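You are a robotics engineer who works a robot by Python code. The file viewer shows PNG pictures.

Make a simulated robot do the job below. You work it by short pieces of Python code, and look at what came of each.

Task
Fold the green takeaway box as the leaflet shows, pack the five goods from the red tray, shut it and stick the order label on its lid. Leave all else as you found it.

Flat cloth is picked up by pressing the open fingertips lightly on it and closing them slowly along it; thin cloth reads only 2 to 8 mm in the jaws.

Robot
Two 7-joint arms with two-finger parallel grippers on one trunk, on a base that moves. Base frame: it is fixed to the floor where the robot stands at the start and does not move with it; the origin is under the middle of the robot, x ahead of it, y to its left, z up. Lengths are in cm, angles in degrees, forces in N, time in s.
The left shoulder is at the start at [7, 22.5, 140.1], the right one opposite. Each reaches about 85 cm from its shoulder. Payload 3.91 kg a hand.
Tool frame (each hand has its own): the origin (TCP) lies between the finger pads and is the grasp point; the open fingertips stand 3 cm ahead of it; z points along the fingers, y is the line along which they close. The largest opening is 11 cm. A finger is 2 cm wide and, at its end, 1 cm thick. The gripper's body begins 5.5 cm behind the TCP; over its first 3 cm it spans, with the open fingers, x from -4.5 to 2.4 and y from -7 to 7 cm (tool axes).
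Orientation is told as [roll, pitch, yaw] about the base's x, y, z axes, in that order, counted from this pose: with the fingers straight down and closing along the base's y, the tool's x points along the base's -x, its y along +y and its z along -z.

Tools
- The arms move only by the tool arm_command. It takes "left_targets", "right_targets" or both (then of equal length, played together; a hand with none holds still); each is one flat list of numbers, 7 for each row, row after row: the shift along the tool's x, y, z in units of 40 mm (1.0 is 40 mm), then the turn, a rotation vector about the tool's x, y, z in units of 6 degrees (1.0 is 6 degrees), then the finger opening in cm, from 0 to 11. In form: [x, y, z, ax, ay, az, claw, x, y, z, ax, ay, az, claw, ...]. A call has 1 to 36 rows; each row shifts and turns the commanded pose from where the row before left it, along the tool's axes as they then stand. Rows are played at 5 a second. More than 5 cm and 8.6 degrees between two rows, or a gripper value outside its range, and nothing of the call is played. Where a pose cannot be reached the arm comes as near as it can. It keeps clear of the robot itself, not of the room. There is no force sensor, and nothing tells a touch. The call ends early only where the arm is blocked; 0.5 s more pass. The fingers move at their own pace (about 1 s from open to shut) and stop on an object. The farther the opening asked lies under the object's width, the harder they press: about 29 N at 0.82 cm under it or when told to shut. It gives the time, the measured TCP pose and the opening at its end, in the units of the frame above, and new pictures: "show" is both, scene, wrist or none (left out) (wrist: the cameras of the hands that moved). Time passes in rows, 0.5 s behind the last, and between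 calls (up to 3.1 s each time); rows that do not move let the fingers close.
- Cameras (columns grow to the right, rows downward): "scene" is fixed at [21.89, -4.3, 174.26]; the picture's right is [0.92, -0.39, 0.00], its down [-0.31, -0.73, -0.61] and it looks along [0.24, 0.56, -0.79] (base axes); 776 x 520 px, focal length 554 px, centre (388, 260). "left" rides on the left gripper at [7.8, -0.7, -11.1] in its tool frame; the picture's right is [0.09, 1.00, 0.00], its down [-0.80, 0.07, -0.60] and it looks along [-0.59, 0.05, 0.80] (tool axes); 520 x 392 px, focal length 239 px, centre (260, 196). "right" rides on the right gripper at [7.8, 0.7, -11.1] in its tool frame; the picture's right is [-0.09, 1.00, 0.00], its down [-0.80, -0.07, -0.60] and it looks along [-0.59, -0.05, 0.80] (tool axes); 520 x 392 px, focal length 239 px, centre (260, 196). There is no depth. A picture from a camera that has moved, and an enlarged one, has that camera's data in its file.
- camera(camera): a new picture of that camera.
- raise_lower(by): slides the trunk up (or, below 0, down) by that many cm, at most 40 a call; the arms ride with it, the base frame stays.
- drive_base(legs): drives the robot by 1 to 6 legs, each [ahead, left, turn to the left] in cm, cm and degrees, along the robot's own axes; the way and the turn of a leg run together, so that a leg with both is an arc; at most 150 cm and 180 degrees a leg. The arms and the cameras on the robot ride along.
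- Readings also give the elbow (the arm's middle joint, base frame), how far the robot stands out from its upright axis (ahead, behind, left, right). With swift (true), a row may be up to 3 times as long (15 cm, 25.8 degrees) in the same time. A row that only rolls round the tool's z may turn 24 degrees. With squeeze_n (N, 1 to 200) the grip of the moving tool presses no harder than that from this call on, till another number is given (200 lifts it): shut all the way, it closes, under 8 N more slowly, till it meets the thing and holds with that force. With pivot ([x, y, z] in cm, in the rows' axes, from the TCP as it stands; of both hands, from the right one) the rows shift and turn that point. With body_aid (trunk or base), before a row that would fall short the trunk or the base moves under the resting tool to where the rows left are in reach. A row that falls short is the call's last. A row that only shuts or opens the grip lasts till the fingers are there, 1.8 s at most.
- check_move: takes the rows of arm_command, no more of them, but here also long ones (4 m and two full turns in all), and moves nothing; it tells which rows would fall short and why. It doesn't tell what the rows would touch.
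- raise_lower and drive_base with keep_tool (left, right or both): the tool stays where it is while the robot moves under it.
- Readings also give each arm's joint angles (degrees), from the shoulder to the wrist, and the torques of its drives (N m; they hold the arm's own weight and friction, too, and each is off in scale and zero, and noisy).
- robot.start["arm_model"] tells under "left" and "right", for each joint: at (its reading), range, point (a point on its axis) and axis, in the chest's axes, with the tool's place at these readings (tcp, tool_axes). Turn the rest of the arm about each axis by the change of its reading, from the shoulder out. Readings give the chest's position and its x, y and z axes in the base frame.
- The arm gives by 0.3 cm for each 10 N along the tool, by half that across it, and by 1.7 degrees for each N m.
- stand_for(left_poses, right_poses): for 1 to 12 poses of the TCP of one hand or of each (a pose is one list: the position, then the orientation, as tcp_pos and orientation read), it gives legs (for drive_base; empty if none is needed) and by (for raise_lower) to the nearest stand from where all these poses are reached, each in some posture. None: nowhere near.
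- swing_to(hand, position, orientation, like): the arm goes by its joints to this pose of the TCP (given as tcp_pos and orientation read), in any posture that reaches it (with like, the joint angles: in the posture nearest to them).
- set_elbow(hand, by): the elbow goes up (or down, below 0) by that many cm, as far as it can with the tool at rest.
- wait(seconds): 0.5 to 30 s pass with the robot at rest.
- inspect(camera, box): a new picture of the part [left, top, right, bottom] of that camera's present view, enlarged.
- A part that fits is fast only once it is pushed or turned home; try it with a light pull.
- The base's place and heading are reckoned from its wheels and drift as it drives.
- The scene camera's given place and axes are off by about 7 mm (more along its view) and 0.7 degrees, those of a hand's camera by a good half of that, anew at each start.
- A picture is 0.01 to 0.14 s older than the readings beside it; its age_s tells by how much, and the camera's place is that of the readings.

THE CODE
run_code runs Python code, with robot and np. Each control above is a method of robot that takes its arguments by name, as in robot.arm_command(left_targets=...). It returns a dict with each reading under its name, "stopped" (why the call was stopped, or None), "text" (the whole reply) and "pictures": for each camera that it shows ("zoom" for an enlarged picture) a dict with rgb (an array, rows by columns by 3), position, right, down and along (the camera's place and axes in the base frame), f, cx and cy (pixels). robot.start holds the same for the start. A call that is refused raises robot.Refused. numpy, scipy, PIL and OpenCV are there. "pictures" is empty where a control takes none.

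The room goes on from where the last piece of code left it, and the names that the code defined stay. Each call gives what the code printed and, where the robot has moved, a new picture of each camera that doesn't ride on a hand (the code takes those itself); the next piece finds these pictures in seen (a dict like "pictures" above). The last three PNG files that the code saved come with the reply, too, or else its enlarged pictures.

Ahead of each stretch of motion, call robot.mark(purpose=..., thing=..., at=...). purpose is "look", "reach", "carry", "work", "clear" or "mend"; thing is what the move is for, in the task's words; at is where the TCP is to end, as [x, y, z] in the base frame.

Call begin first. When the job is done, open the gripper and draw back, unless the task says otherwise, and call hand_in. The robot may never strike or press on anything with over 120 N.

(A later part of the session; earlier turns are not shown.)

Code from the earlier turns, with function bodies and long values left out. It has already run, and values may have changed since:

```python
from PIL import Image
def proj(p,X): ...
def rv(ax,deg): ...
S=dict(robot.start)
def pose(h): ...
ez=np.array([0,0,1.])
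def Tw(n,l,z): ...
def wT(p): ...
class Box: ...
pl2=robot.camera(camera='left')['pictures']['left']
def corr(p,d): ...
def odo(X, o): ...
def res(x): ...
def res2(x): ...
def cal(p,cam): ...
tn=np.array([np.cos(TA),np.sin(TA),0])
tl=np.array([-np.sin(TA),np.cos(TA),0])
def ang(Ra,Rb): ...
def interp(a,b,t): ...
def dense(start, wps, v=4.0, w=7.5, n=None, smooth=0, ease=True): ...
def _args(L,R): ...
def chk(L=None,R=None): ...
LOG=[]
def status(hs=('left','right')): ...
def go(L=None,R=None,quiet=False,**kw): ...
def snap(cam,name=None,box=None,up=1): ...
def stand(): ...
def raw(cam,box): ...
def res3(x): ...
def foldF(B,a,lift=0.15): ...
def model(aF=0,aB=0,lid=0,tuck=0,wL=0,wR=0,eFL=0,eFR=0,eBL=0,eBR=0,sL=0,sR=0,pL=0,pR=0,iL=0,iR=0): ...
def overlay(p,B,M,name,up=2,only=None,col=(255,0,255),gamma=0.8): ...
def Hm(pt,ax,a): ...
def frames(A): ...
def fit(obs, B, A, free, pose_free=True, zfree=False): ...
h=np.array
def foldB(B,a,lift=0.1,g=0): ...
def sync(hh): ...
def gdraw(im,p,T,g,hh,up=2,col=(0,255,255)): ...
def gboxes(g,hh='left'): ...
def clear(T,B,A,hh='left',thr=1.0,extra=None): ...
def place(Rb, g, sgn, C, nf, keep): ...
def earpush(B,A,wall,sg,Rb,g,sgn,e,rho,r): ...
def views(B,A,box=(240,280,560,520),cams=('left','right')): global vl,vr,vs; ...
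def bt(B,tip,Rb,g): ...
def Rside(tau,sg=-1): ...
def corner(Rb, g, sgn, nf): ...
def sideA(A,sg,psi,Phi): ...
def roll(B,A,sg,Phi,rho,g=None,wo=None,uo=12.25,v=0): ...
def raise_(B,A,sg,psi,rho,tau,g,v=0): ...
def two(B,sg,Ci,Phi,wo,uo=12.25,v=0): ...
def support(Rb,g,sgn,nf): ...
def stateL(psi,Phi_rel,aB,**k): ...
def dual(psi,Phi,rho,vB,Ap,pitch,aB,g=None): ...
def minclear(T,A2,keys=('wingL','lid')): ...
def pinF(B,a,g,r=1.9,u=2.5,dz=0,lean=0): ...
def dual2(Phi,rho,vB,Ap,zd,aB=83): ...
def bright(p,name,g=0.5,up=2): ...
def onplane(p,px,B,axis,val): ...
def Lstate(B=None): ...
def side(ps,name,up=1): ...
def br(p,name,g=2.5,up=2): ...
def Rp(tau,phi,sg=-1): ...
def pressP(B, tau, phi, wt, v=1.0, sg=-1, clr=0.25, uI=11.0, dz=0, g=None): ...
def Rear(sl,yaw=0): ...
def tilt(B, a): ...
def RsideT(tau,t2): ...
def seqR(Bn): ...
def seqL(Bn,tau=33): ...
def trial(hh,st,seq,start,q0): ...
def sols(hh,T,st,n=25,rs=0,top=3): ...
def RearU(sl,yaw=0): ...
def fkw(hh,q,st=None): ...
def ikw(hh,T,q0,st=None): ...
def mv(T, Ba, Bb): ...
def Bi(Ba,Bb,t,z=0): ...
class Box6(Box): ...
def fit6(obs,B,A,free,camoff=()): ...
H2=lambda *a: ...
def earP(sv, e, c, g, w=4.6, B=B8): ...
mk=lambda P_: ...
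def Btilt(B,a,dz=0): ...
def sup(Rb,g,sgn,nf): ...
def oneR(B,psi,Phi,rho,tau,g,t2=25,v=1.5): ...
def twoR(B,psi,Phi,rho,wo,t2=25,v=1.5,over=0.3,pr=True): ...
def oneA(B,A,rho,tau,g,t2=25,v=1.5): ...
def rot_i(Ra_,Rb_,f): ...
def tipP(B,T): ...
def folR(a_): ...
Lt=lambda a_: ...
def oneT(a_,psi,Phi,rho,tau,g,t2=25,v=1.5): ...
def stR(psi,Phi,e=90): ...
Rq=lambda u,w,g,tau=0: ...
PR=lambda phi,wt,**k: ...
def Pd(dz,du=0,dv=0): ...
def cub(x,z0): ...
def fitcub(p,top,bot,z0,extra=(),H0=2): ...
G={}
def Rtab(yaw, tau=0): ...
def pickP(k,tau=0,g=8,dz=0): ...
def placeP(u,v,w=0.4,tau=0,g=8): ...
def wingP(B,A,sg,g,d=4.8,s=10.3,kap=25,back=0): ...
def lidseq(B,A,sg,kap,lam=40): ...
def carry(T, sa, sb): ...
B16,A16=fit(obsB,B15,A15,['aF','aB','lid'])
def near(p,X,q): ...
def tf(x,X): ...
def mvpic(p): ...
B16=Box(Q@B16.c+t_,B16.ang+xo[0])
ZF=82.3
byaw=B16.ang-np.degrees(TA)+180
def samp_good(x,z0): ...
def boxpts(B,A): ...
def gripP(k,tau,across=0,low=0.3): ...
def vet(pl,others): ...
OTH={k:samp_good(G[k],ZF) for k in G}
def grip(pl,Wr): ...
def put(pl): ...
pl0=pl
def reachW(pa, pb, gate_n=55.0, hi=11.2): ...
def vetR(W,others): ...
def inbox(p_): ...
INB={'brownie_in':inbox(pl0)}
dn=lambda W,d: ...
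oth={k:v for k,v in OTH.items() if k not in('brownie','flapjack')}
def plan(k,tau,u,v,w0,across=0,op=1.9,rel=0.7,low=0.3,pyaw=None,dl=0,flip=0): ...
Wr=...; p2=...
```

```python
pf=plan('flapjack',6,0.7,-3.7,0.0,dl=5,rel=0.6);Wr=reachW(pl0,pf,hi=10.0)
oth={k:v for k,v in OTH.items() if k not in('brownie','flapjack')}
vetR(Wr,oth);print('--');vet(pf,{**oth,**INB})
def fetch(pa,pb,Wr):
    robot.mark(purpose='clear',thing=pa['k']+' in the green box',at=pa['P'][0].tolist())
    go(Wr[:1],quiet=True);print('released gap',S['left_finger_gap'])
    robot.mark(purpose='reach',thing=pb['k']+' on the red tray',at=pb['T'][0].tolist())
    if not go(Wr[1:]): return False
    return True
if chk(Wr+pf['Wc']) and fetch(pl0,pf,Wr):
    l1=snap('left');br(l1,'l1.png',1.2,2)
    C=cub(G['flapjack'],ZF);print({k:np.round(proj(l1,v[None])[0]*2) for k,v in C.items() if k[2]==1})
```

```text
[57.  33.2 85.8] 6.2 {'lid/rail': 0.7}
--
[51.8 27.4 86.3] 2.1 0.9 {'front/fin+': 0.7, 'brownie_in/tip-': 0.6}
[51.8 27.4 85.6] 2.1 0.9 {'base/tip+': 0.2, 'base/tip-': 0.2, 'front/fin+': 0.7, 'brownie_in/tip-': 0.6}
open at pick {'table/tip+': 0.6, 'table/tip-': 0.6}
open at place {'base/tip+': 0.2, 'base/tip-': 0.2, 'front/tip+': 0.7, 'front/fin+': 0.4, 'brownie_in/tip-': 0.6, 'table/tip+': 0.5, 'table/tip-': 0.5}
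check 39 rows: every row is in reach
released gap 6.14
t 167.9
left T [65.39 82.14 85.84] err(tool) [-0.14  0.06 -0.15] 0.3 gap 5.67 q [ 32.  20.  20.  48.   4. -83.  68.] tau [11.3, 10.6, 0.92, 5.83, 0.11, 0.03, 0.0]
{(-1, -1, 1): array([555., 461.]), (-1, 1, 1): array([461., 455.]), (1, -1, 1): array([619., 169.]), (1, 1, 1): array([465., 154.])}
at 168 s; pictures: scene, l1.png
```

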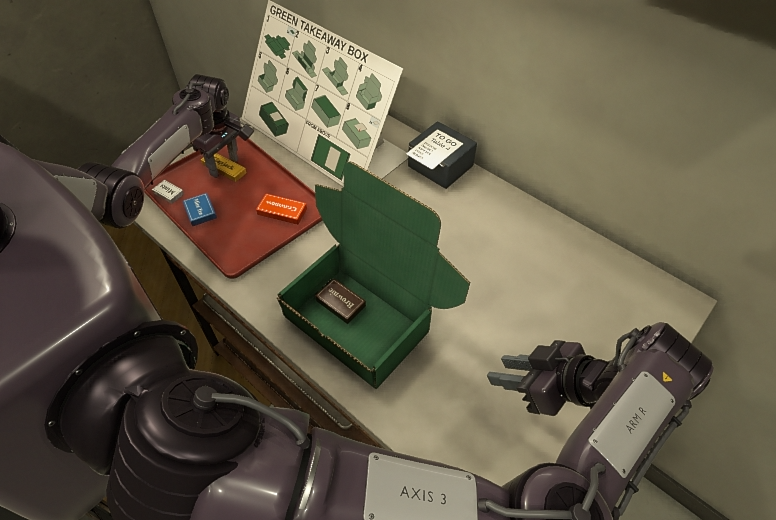

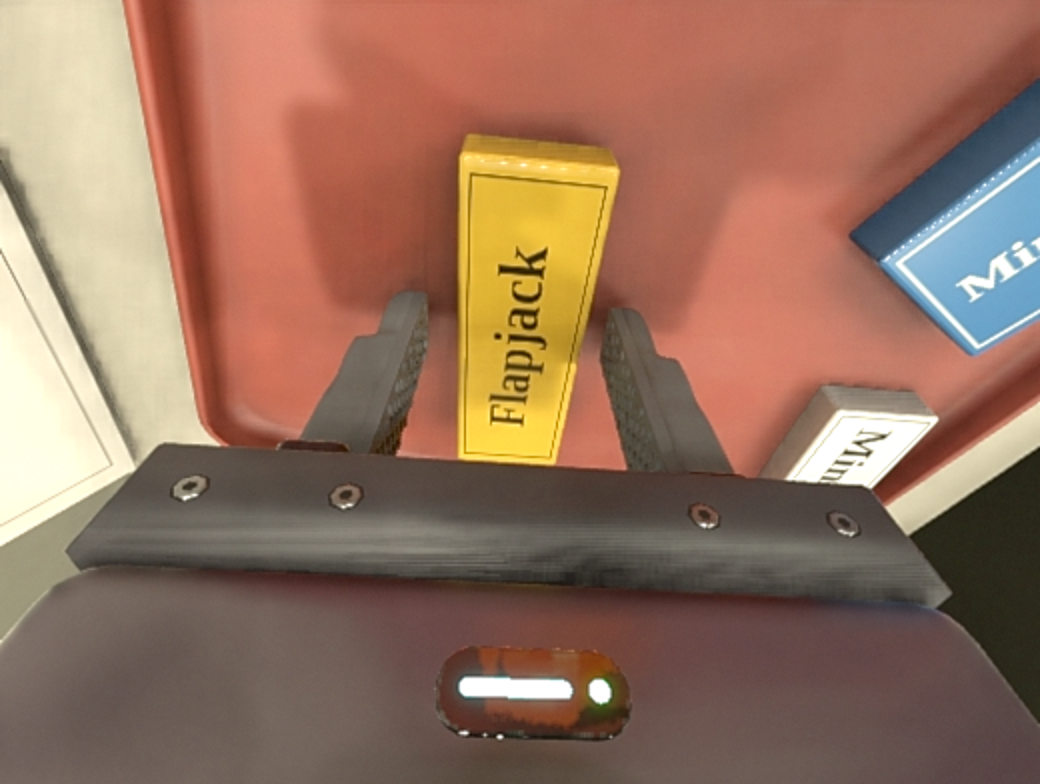

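```python
zb=snap('scene',box=[262,150,492,400]);overlay(zb,B16,model(**A16),'zb.png',up=2)
def hold(pb):
    robot.mark(purpose='reach',thing=pb['k']+' on the red tray',at=pb['T'][0].tolist())
    go([(*pb['T'][:2],0)],quiet=True,squeeze_n=12);g=S['left_finger_gap'];print('width',round(pb['wd'],2),'gap',g);return abs(g-pb['wd'])<0.6
if hold(pf) and chk(pf['Wc']):
    put(pf);l1=snap('left');br(l1,'l1.png',1.5,2)
```

```text
width 3.71 gap 3.72
check 20 rows: every row is in reach
t 174.3
left T [51.63 27.18 85.64] err(tool) [ 0.23  0.16 -0.1 ] 0.4 gap 3.72 q [ 11.  -2. -45.  85.  12. -99. 124.] tau [6.86, -9.54, 1.55, 5.75, -0.03, -0.06, -0.02]
at 174 s; pictures: scene, zb.png, l1.png
```

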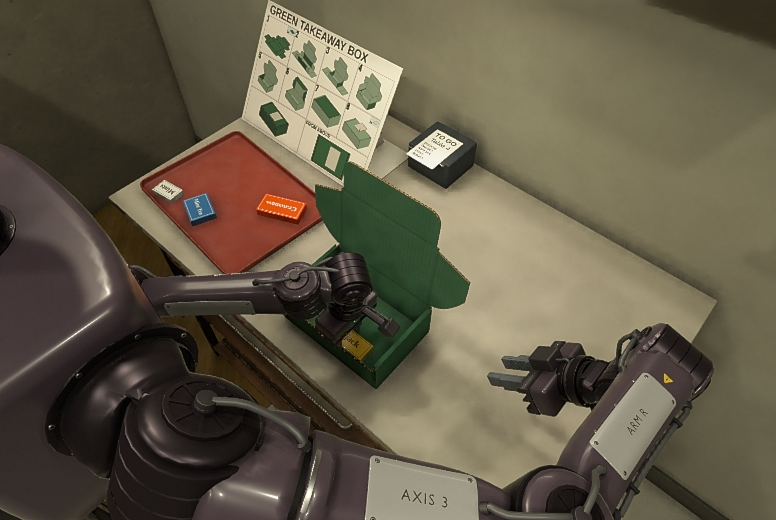

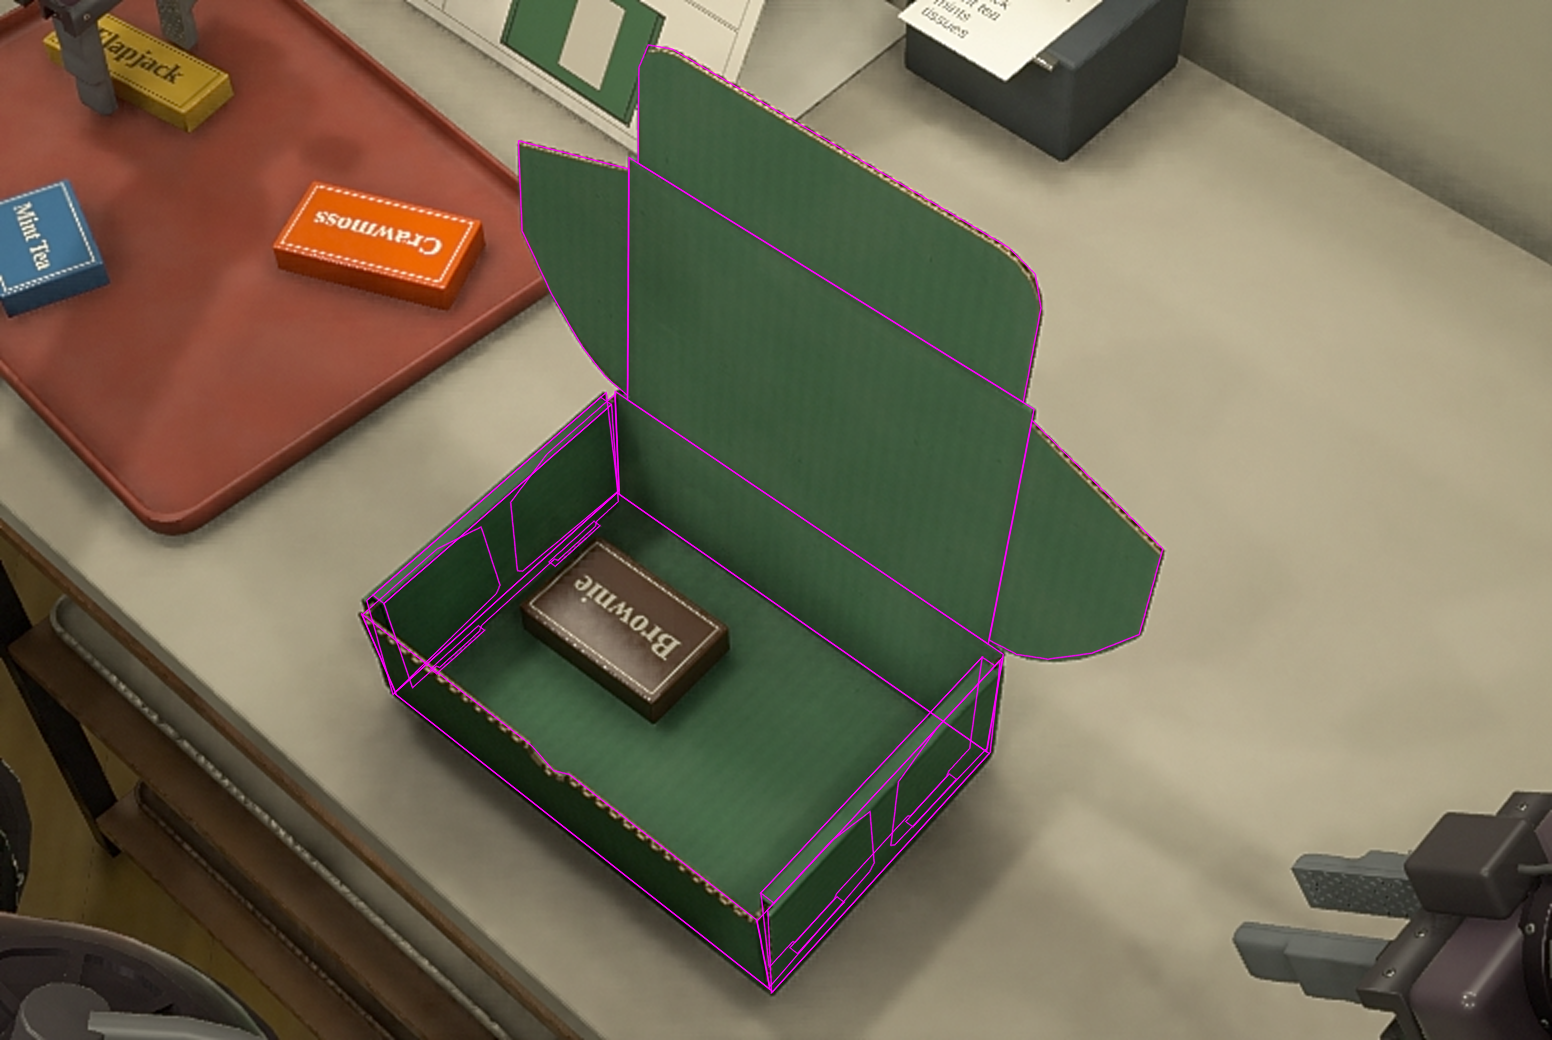

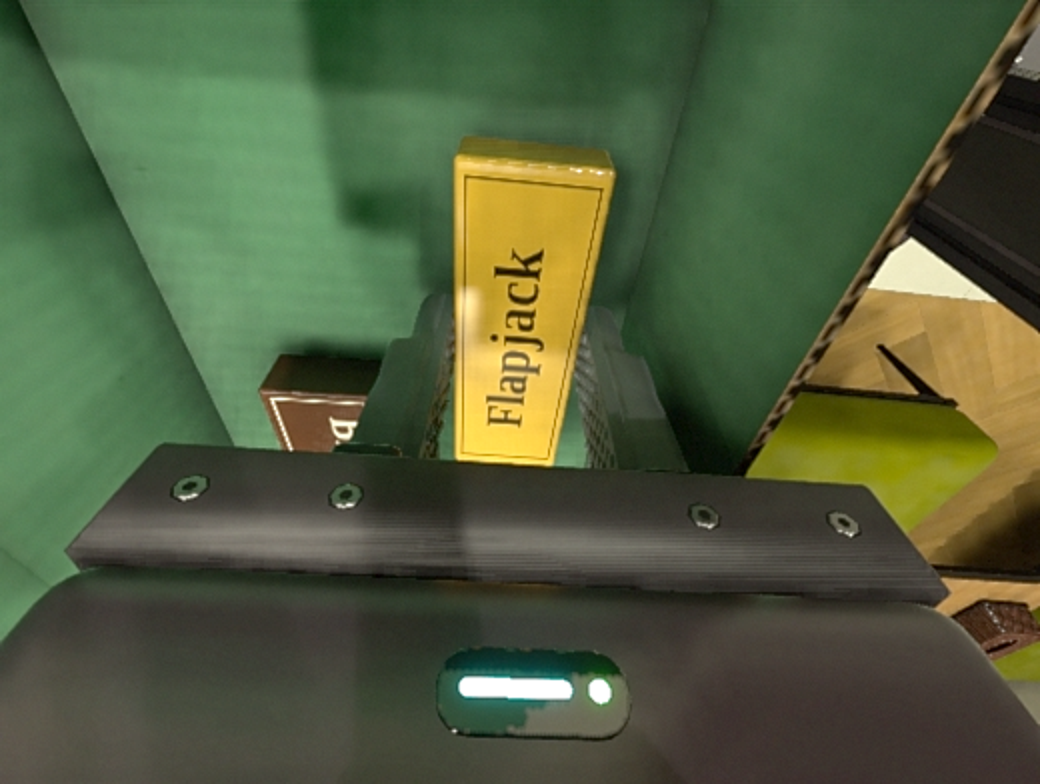

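```python
def reachW(pa,pb,gate_n=55.0,hi=10.0):
    P=pa['P'];T=pb['T'];dl=pa.get('dl',0);up=lambda T_,dz,g,d=0:(T_[0]+ez*dz,T_[1]@rv([0,1,0],d),g)
    ztop=B16.c[2]+hi+3.0
    a=up(P,0,pa['rel']);t1=up(P,4.0,pa['rel'],dl*0.3);t2=up(P,ztop-P[0][2],pa['rel'],dl);t4=up(T,7.5,pb['op'])
    f=float(np.clip((47-wT(P[0])[1])/(wT(T[0])[1]-wT(P[0])[1]),0,1));g=interp(t2,t4,f);g=(Tw(min(wT(g[0])[0],gate_n),47,ztop),g[1],g[2])
    return [a]+dense(a,[t1,t2,g,t4,up(T,3.0,pb['op'])],v=4.3,w=7.8,smooth=2)+[up(T,1.0,pb['op']),up(T,0,pb['op'])]
INB['flap_in']=inbox(pf)
pt=plan('mint tea',8,4.7,2.2,0.0,pyaw=byaw-90,rel=0.8);Wr=reachW(pf,pt)
oth={k:v for k,v in OTH.items() if k not in('brownie','flapjack','mint tea')}
vetR(Wr,oth);print('--');vet(pt,{**oth,**INB})
ok=chk(Wr) and chk(Wr+pt['Wc'])
if ok and fetch(pf,pt,Wr):
    l1=snap('left');br(l1,'l1.png',1.2,2)
    C=cub(G['mint tea'],ZF);print({k:np.round(proj(l1,v[None])[0]*2) for k,v in C.items() if k[2]==1})
```

```text
[51.8 27.4 85.6] 4.3 {'front/tip+': 0.7, 'front/fin+': 0.4}
[51.8 27.4 87.8] 4.3 {'front/fin+': 0.5}
--
[57.4 23.9 86.3] 2.0 0.6 {}
[57.4 23.9 85.6] 2.0 0.6 {'base/tip+': 0.2, 'base/tip-': 0.2}
open at pick {'table/tip+': 0.6, 'table/tip-': 0.6}
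open at place {'base/tip+': 0.2, 'base/tip-': 0.2, 'table/tip+': 0.5, 'table/tip-': 0.5}
check 18 rows: every row is in reach
check 36 rows: every row is in reach
released gap 4.35
t 179.7
left T [52.99 74.4  85.87] err(tool) [ 0.   -0.09 -0.18] 0.3 gap 7.45 q [ -0.   6.  27.  94.  -2. -90.  44.] tau [5.12, 7.49, 1.57, 6.52, 0.08, 0.04, 0.0]
{(-1, -1, 1): array([427., 236.]), (-1, 1, 1): array([633., 254.]), (1, -1, 1): array([436., 415.]), (1, 1, 1): array([585., 425.])}
at 180 s; pictures: scene, l1.png
```

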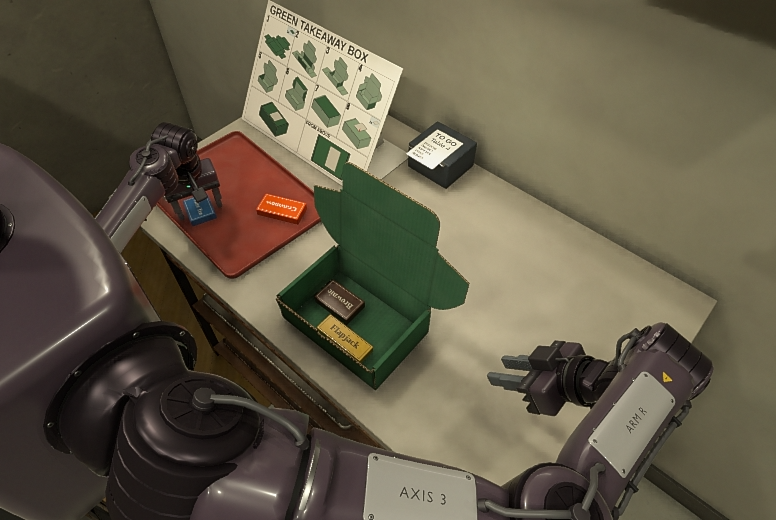

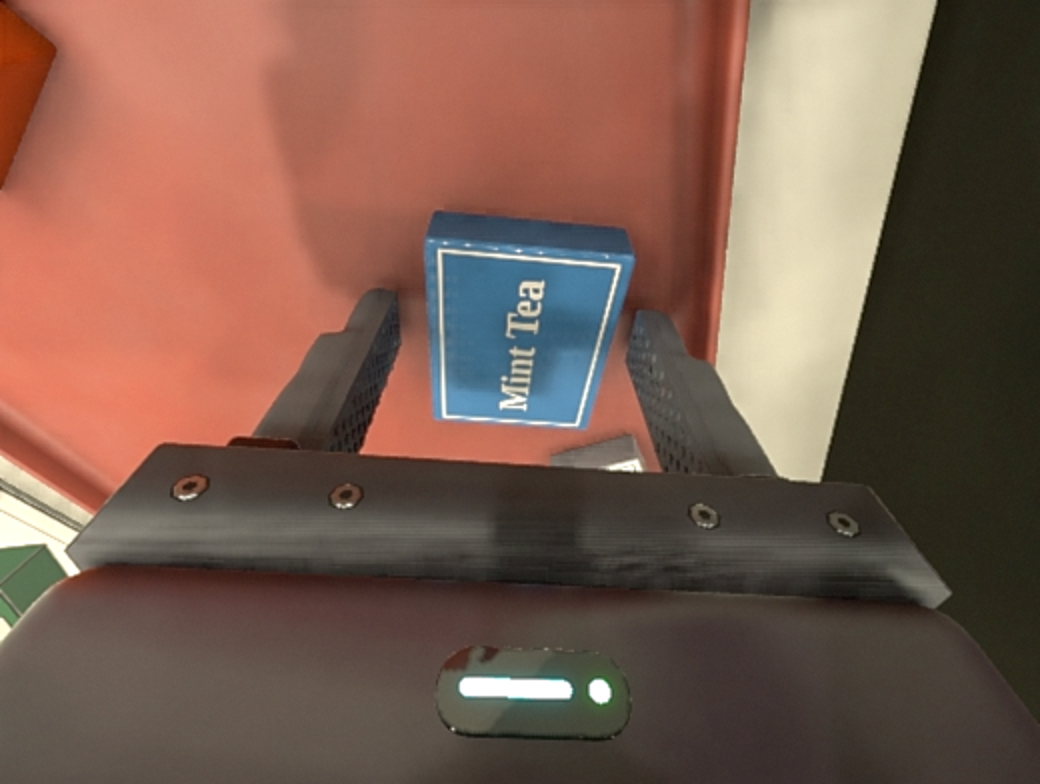

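```python
zb=snap('scene',box=[262,150,492,400]);overlay(zb,B16,model(**A16),'zb.png',up=2)
print(A16)
M=model(**A16)
for k in M: print(k,np.round(M[k],1).tolist())
```

```text
{'aF': np.float64(85.50199939421927), 'aB': np.float64(86.23560811991119), 'lid': np.float64(-2.2935628515227453), 'eFL': 90, 'eBL': 90, 'eFR': 90, 'eBR': 90, 'sL': 90, 'pL': 90, 'iL': 90, 'sR': 90, 'pR': 90, 'iR': 90}
base [[-11.7, -7.6, 0.0], [11.7, -7.6, 0.0], [11.7, 7.6, 0.0], [-11.7, 7.6, 0.0]]
front [[-11.6, -7.6, 0.0], [11.6, -7.6, 0.0], [11.6, -8.2, 7.5], [1.1, -8.2, 7.5], [0.0, -8.2, 6.5], [-1.1, -8.2, 7.5], [-11.6, -8.2, 7.5]]
back [[-11.5, 7.6, 0.0], [11.5, 7.6, 0.0], [11.5, 8.2, 7.7], [-11.5, 8.2, 7.7]]
lid [[-10.7, 8.2, 7.7], [10.7, 8.2, 7.7], [10.7, 9.7, 22.5], [-10.7, 9.7, 22.5]]
tuck [[-10.2, 9.7, 22.5], [10.2, 9.7, 22.5], [10.2, 10.3, 27.6], [9.7, 10.4, 29.0], [8.4, 10.5, 29.5], [-8.4, 10.5, 29.5], [-9.7, 10.4, 29.0], [-10.2, 10.3, 27.6]]
wingL [[-10.7, 8.2, 8.0], [-12.2, 8.2, 8.2], [-13.7, 8.3, 9.2], [-15.6, 8.5, 11.3], [-17.4, 8.8, 14.2], [-17.4, 9.4, 19.5], [-10.7, 9.7, 21.9]]
earBL [[-11.5, 7.7, 0.3], [-11.6, 0.9, 0.7], [-11.6, 0.6, 1.1], [-11.6, 0.9, 6.3], [-11.6, 3.5, 7.4], [-11.5, 8.1, 7.4]]
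earFL [[-11.6, -7.7, 0.3], [-11.6, -0.9, 0.8], [-11.6, -0.6, 1.2], [-11.6, -1.0, 6.4], [-11.6, -3.6, 7.5], [-11.6, -8.2, 7.4]]
outerL [[-11.7, -7.7, 0.0], [-11.7, -7.7, 7.9], [-11.7, 7.7, 7.9], [-11.7, 7.7, 0.0]]
spineL [[-11.7, -7.4, 7.9], [-11.0, -7.4, 7.9], [-11.0, 7.4, 7.9], [-11.7, 7.4, 7.9]]
innerL [[-11.0, -7.4, 7.9], [-11.0, -7.0, 0.5], [-11.0, -5.5, 0.5], [-11.0, -5.4, 0.2], [-11.0, -2.7, 0.2], [-11.0, -2.5, 0.5], [-11.0, 2.5, 0.5], [-11.0, 2.7, 0.2], [-11.0, 5.4, 0.2], [-11.0, 5.5, 0.5], [-11.0, 7.0, 0.5], [-11.0, 7.4, 7.9]]
slotL0 [[-11.0, 2.4, 0.0], [-11.4, 2.4, 0.0], [-11.4, 5.6, 0.0], [-11.0, 5.6, 0.0]]
slotL1 [[-11.0, -5.6, 0.0], [-11.4, -5.6, 0.0], [-11.4, -2.4, 0.0], [-11.0, -2.4, 0.0]]
wingR [[10.7, 8.2, 8.0], [12.2, 8.2, 8.2], [13.7, 8.3, 9.2], [15.6, 8.5, 11.3], [17.4, 8.8, 14.2], [17.4, 9.4, 19.5], [10.7, 9.7, 21.9]]
earBR [[11.5, 7.7, 0.3], [11.6, 0.9, 0.7], [11.6, 0.6, 1.1], [11.6, 0.9, 6.3], [11.6, 3.5, 7.4], [11.5, 8.1, 7.4]]
earFR [[11.6, -7.7, 0.3], [11.6, -0.9, 0.8], [11.6, -0.6, 1.2], [11.6, -1.0, 6.4], [11.6, -3.6, 7.5], [11.6, -8.2, 7.4]]
outerR [[11.7, -7.7, 0.0], [11.7, -7.7, 7.9], [11.7, 7.7, 7.9], [11.7, 7.7, 0.0]]
spineR [[11.7, -7.4, 7.9], [11.0, -7.4, 7.9], [11.0, 7.4, 7.9], [11.7, 7.4, 7.9]]
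innerR [[11.0, -7.4, 7.9], [11.0, -7.0, 0.5], [11.0, -5.5, 0.5], [11.0, -5.4, 0.2], [11.0, -2.7, 0.2], [11.0, -2.5, 0.5], [11.0, 2.5, 0.5], [11.0, 2.7, 0.2], [11.0, 5.4, 0.2], [11.0, 5.5, 0.5], [11.0, 7.0, 0.5], [11.0, 7.4, 7.9]]
slotR0 [[11.0, 2.4, 0.0], [11.4, 2.4, 0.0], [11.4, 5.6, 0.0], [11.0, 5.6, 0.0]]
slotR1 [[11.0, -5.6, 0.0], [11.4, -5.6, 0.0], [11.4, -2.4, 0.0], [11.0, -2.4, 0.0]]
at 180 s; pictures: zb.png
```

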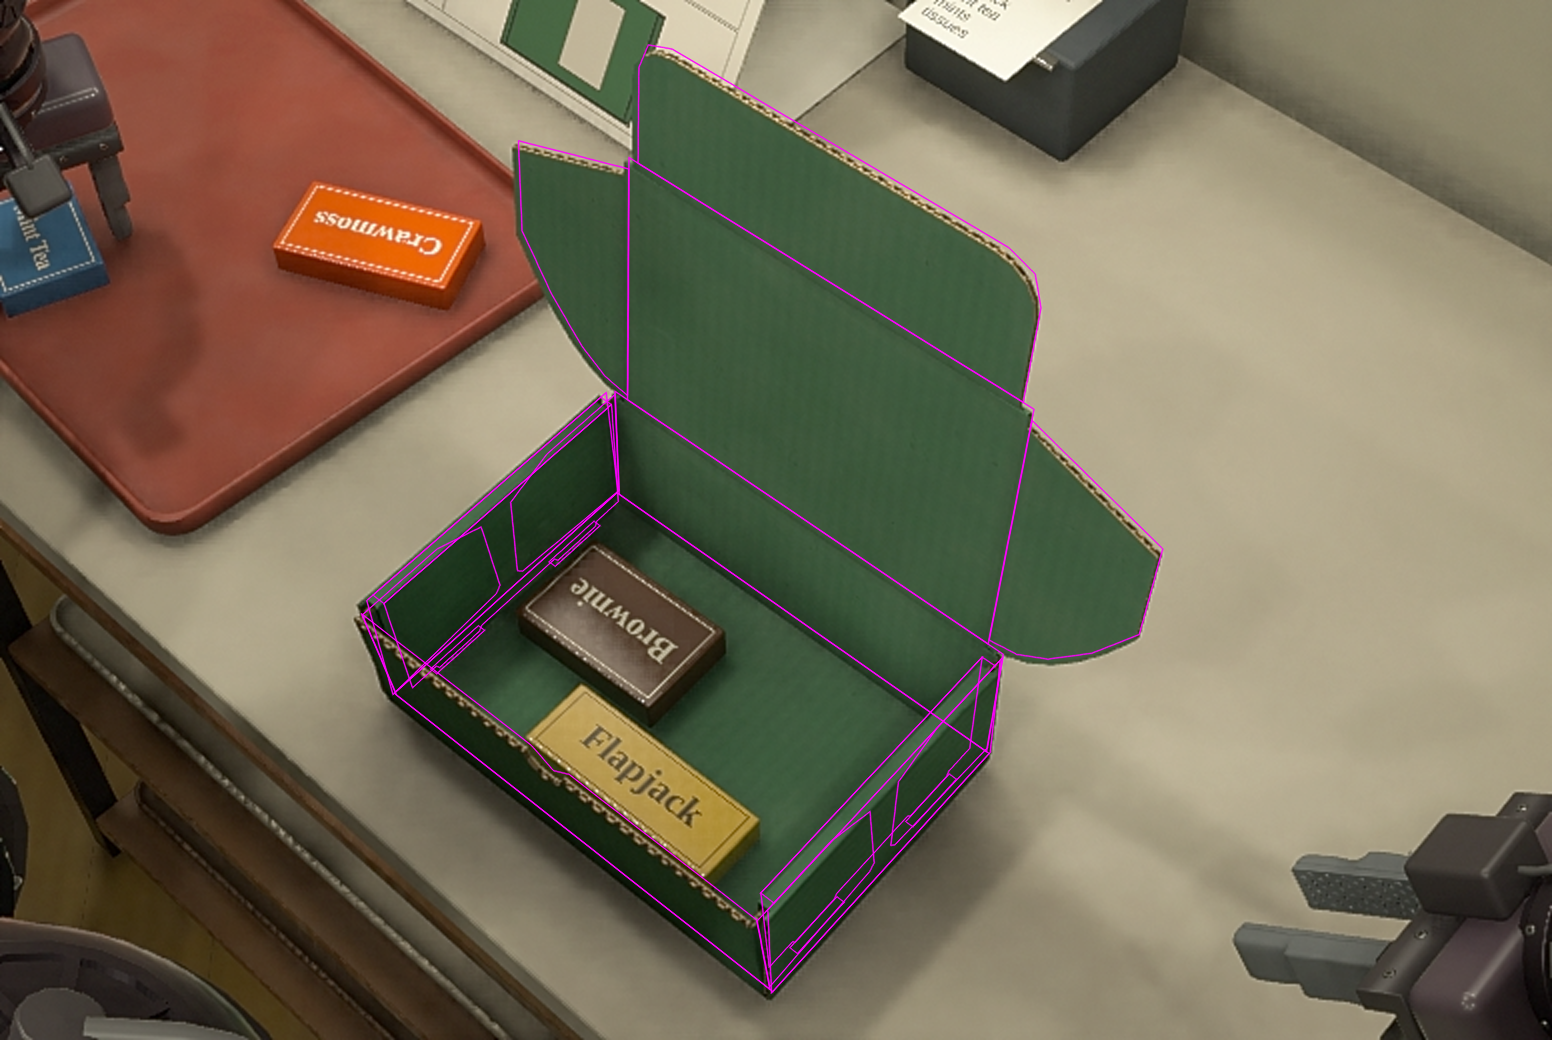

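```python
B16o=B16;sh=-0.28*B16.R[:,1];B16=Box(B16.c+sh,B16.ang)
INB={k:v+sh for k,v in INB.items()}
pt=plan('mint tea',8,4.7,2.45,0.0,pyaw=byaw-90,rel=0.8)
vet(pt,{**oth,**INB})
if hold(pt) and chk(pt['Wc']):
    put(pt);l1=snap('left');br(l1,'l1.png',1.5,2)
```

```text
[57.4 23.9 85.6] 1.7 0.8 {'base/tip+': 0.2, 'base/tip-': 0.2}
open at pick {'table/tip+': 0.6, 'table/tip-': 0.6}
open at place {'base/tip+': 0.2, 'base/tip-': 0.2, 'table/tip+': 0.5, 'table/tip-': 0.5}
width 5.5 gap 5.48
check 18 rows: every row is in reach
t 186.7
left T [57.51 23.86 85.74] err(tool) [-0.16 -0.09 -0.13] 0.3 gap 5.49 q [ 16.  -6. -41.  78.  -2. -87.  46.] tau [6.32, -8.6, 1.3, 4.57, 0.02, -0.1, -0.03]
at 187 s; pictures: scene, l1.png
```

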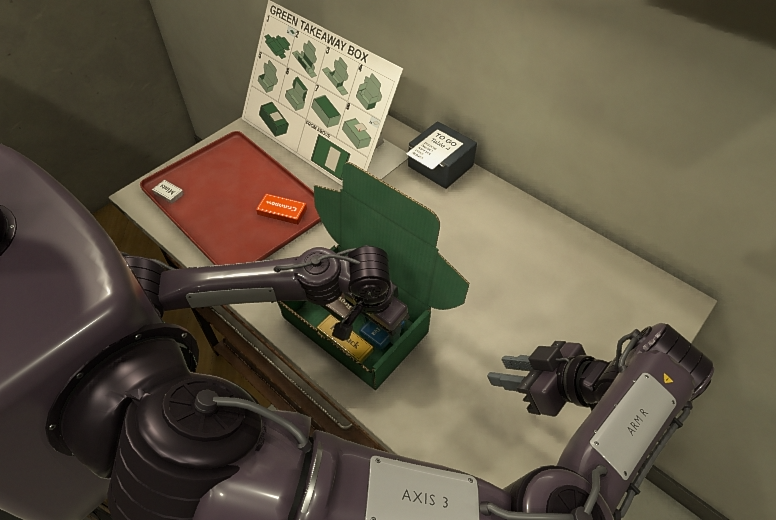

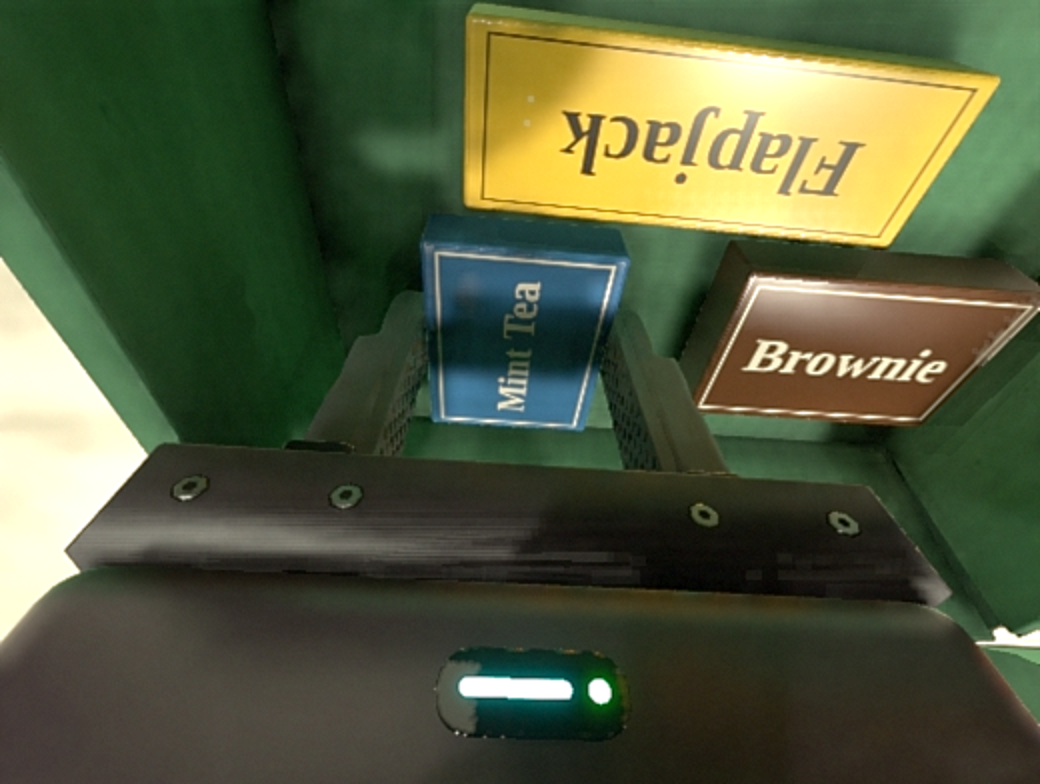

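```python
zt=snap('scene',box=[130,150,220,230])
im=Image.fromarray(np.asarray(zt['rgb']).astype(np.uint8));from PIL import ImageDraw
INB['tea_in']=inbox(pt)
pm=plan('mints',10,4.6,2.0,1.62,across=1,op=1.7,rel=0.9,low=0.25);Wr=reachW(pt,pm)
d=ImageDraw.Draw(im)
for sg in(-1,1):
    T=pm['T'];X=np.array([T[0]+T[1]@h([x_,sg*(pm['op']/2+y_),3]) for x_,y_ in((-1,0),(1,0),(1,1),(-1,1),(-1,0))]);d.line([tuple(q) for q in proj(zt,X)],fill=(0,255,255),width=1)
im.save('zt.png')
oth={'tissues':OTH['tissues']}
vetR(Wr,oth);print('--');vet(pm,{**oth,**INB})
print(len(Wr),len(pm['Wc']));ok=chk(Wr) and chk(Wr+pm['Wc'])
```

```text
--
[56.8 24.  87.9] 3.4 0.7 {}
[56.8 24.  87.2] 3.4 0.0 {'tea_in/tip+': 0.3, 'tea_in/tip-': 0.2}
open at pick {'table/tip+': 0.6, 'table/tip-': 0.6}
open at place {'tea_in/tip+': 0.7, 'tea_in/tip-': 0.5}
21 20
check 21 rows: left hand would fall short: row 10, 11, 12, 13, 14, 15, 16, 17, 18 (row 10: the arm would meet the robot's body; short by 4.2 cm and 0.0 degrees; another posture of the arm reaches the last pose; with body_aid the robot looks for a place from which the rows are in reach)
at 187 s; pictures: scene, zt.png
```

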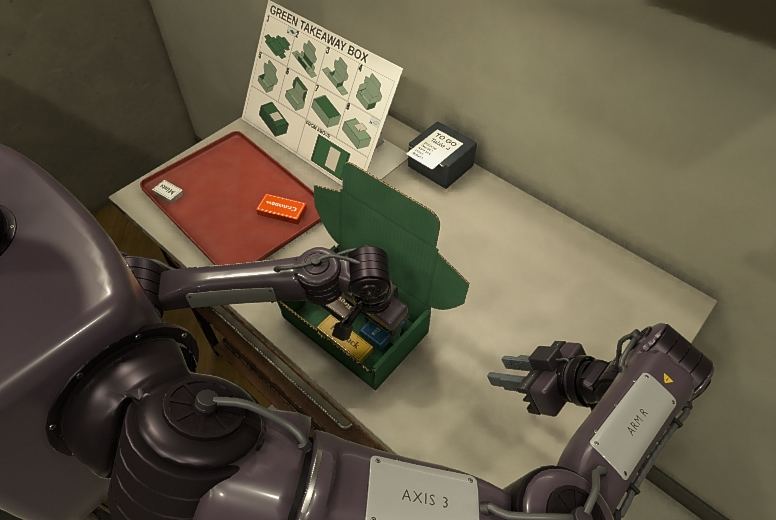

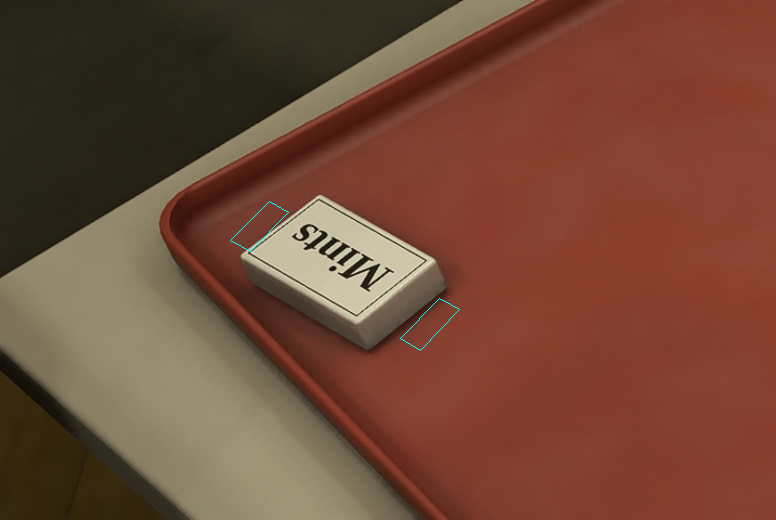

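```python
def leanW(W,amt,l0=30,l1=78):
    out=[]
    for w in W:
        l=wT(w[0])[1];s=float(np.clip((l-l0)/(l1-l0),0,1));out.append((w[0],w[1]@rv([0,1,0],-amt*np.sin(np.pi*s)),w[2]))
    return out
for amt in (10,15,20):
    W1=leanW(Wr,amt,25,82);W2=leanW(pm['Wc'],amt,25,82)
    print(amt);chk(W1);chk(W1+W2)
```

```text
10
check 21 rows: every row is in reach
check 41 rows: every row is in reach
15
check 21 rows: every row is in reach
check 41 rows: left hand would fall short: row 29 (row 29: the arm would meet the robot's body; short by 0.9 cm and 0.0 degrees; another posture of the arm reaches the last pose; with body_aid the robot looks for a place from which the rows are in reach)
20
check 21 rows: every row is in reach
check 41 rows: every row is in reach
at 187 s; pictures: scene
```

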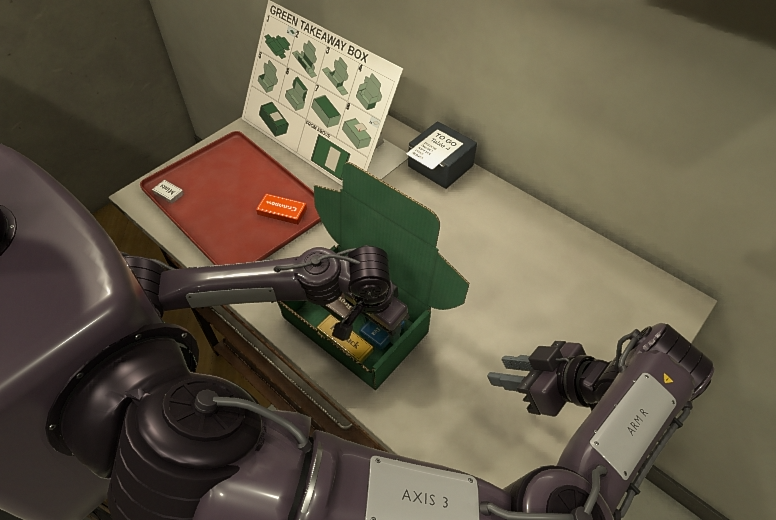

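```python
W1=leanW(Wr,19,25,82);vetR(W1,{**oth})
if chk(W1) and fetch(pt,pm,W1):
    l1=snap('left');br(l1,'l1.png',1.2,2)
    C=cub(G['mints'],ZF);print({k:np.round(proj(l1,v[None])[0]*2) for k,v in C.items() if k[2]==1})
    zb=snap('scene',box=[262,150,492,400]);overlay(zb,B16,model(**A16),'zb.png',up=2)
    for amt in (10,15,20): chk(leanW(pm['Wc'],amt,25,82))
```

```text
check 21 rows: every row is in reach
released gap 6.26
STOP/EXTRA stopped in row 12 (left hand): the arm was blocked; the commanded pose is now the measured one ['stopped in row 12 (left hand): the arm was blocked; the commanded pose is now the measured one']
left T [53.52 60.35 94.55] err(tool) [0. 0. 0.] 0.0 gap 7.18 q [-13.  31.  10. 119. -71. -61.  85.] tau [3.88, 8.26, 6.17, 4.94, 0.53, -0.05, -0.02]
at 193 s; pictures: scene
```

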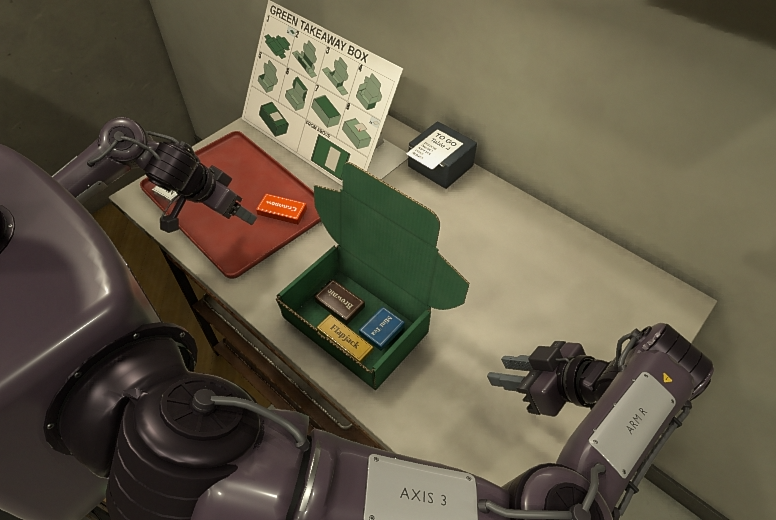

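```python
print(LOG[-1])
p,R_=pose('left');print('elbow',np.round(wT(h(S['left_elbow'])),1),'z axis',np.round(R_[:,2]@np.c_[tn,tl,ez],2),'x',np.round(R_[:,0]@np.c_[tn,tl,ez],2))
for i,w in enumerate(W1): print(i,np.round(wT(w[0]),1),round(ang(w[1],R_),1),round(np.linalg.norm(w[0]-p),1))
s0=snap('scene','s0.png',box=[0,60,300,320])
l1=snap('left');br(l1,'l1.png',1.2,2)
```

```text
clock: 192.6
left_tcp_pos: [24.64, 76.81, 94.55]
left_orientation: [0.4, -26.9, 29.0]
left_finger_gap: 7.18
left_joint angles: [-12.7, 30.9, 10.5, 119.1, -71.1, -60.6, 85.1]
left_joint torques: [3.88, 8.26, 6.17, 4.94, 0.53, -0.05, -0.02]
left_elbow: [-14.67, 67.74, 107.53]
right_tcp_pos: [55.74, 22.85, 96.21]
right_orientation: [9.1, -47.7, 108.1]
right_finger_gap: 3.05
right_joint angles: [57.9, 53.8, -68.2, 57.1, -83.2, 35.1, -1.8]
right_joint torques: [21.85, 3.83, 6.92, 2.79, -0.3, 0.93, 0.03]
right_elbow: [38.37, -0.39, 123.39]
left joints allow a turn about the tool's z of: [290.0, -150.0]
trunk travel left (down, up): [-82.5, 11.5]
robot x, y, heading: [-1.88, 31.54, 24.1]
stands out: [55.8, 26.5, 45.0, 52.9]
chest position: [-1.47, 31.63, 133.09]
chest axes: [[0.914, 0.4057, -0.0032], [-0.4057, 0.914, 0.0011], [0.0034, 0.0003, 1.0]]
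stopped in row 12 (left hand): the arm was blocked; the commanded pose is now the measured one
elbow [ 13.9  67.9 107.5] z axis [ 0.45  0.05 -0.89] x [-0.89 -0.08 -0.45]
0 [57.4 23.9 85.6] 19.2 37.7
1 [57.4 23.9 87.9] 19.2 37.2
2 [57.4 23.9 92.1] 19.2 36.7
3 [57.1 26.9 94.4] 17.1 33.7
4 [56.6 31.  95. ] 12.7 29.5
5 [56.2 35.2 95.1] 8.7 25.3
6 [55.8 39.4 95.1] 5.2 21.0
7 [55.3 43.6 95. ] 2.5 16.8
8 [54.9 47.8 94.9] 1.1 12.6
9 [54.5 52.  94.8] 1.2 8.4
10 [54.  56.2 94.6] 1.0 4.1
11 [53.6 60.4 94.4] 0.4 0.2
12 [53.2 64.6 94.2] 2.2 4.3
13 [52.7 68.8 94. ] 5.0 8.5
14 [52.3 73.  93.7] 8.4 12.8
15 [51.9 77.2 93.3] 12.4 17.0
16 [51.4 81.4 92.7] 16.5 21.2
17 [51.1 85.  91. ] 17.1 25.1
18 [51.1 85.  88.7] 17.1 25.5
19 [51.1 85.  86.7] 17.1 26.0
20 [51.1 85.  85.7] 17.1 26.4
at 193 s; pictures: s0.png, l1.png
```

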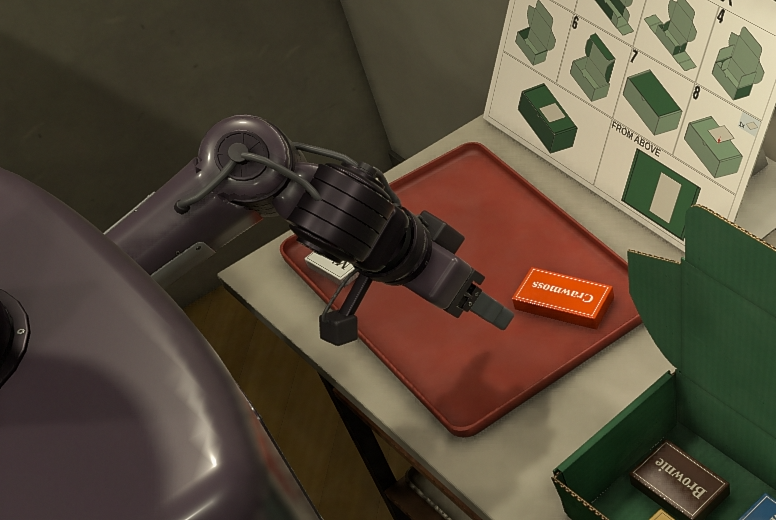

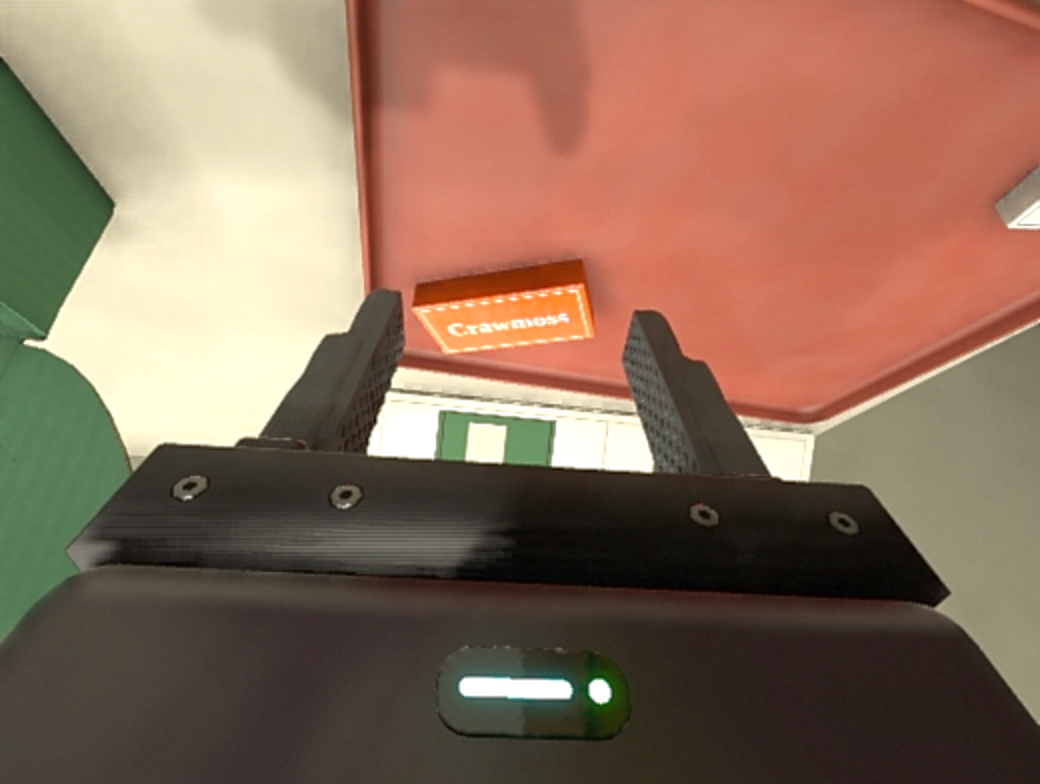

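```python
p0=robot.start['pictures']['scene'];im=Image.fromarray(np.asarray(p0['rgb']).astype(np.uint8)).resize((1552,1040),Image.BICUBIC);d=ImageDraw.Draw(im)
sc=snap('scene')
for X in (h(S['left_elbow']),Tw(14,76,107),Tw(14,76,80),Tw(26,76,45),Tw(26,76,80)):
    q=proj(sc,X[None])[0]*2;print(np.round(q));d.ellipse([q[0]-6,q[1]-6,q[0]+6,q[1]+6],outline=(0,255,255))
im.save('s0.png')
print({k:np.shape(v['rgb']) for k,v in robot.start['pictures'].items()})
pics=[k for k,v in globals().items() if isinstance(v,dict) and 'rgb' in v and 'along' in v]
E=Tw(16,76,100)
for k in pics:
    p=globals()[k];dd=(E-p['position'])@p['along']
    if dd>5 and abs(p['f']-239)<5:
        q=proj(p,E[None])[0]
        if -60<q[0]<580 and -60<q[1]<300: print(k,np.round(q),round(dd))
```

```text
[-55. 527.]
[-95. 476.]
[ 76. 651.]
[302. 732.]
[186. 577.]
{'scene': (520, 776, 3), 'right': (392, 520, 3), 'left': (392, 520, 3)}
pl2 [456. 120.] 22
at 193 s; pictures: s0.png
```

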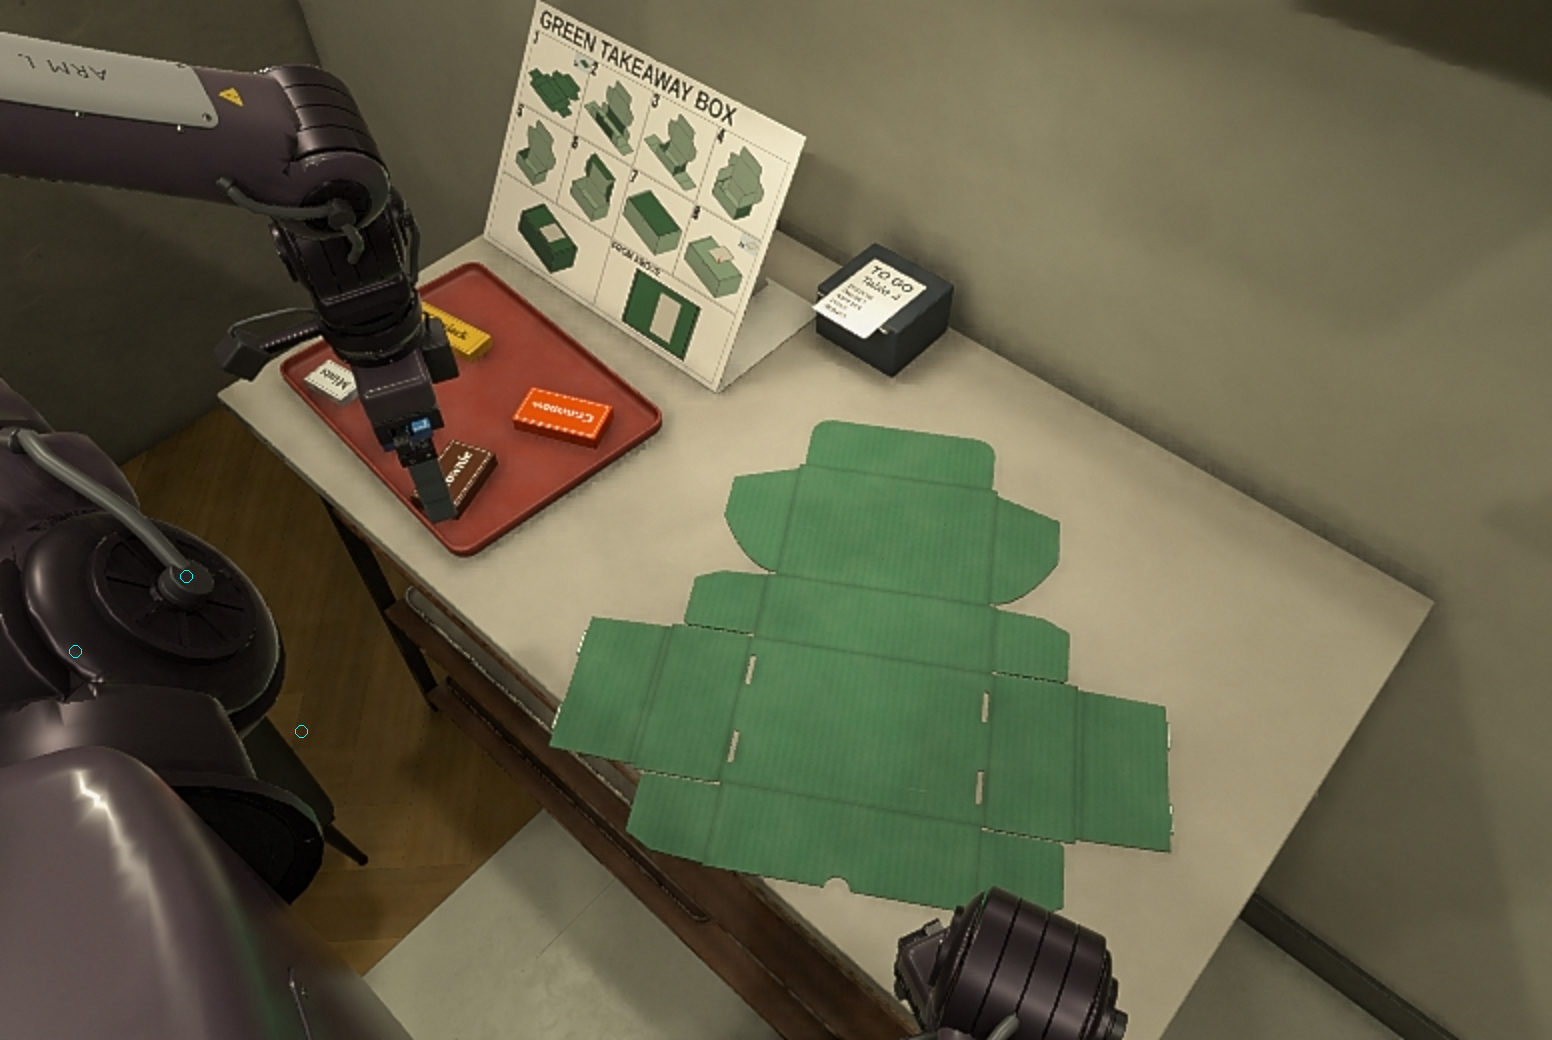

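```python
p=pl2;im=Image.fromarray((255*np.clip(np.asarray(p['rgb'])/255*1.4,0,1)**0.8).astype(np.uint8)).resize((1040,784),Image.BICUBIC);d=ImageDraw.Draw(im)
print(np.round(wT(p['position']),1),np.round(p['along']@np.c_[tn,tl,ez],2))
for X in (h(S['left_elbow']),Tw(14,76,107),Tw(14,76,80),Tw(26,76,45),Tw(26,76,80)):
    if (X-p['position'])@p['along']>2:
        q=proj(p,X[None])[0]*2;print(np.round(q));d.ellipse([q[0]-6,q[1]-6,q[0]+6,q[1]+6],outline=(0,255,255))
im.save('s0.png')
br(robot.start['pictures']['left'],'l0.png',1.3,2)
p=robot.start['pictures']['left'];print(np.round(wT(h(p['position'])),1),np.round(h(p['along'])@np.c_[tn,tl,ez],2))
```

```text
[ 10.9  56.7 122.3] [ 0.59  0.08 -0.8 ]
[872. 220.]
[1091.  252.]
[760. 127.]
[633. 180.]
[704. 272.]
[ 34.   48.7 122.4] [ 0.56 -0.19 -0.8 ]
at 193 s; pictures: s0.png, l0.png
```

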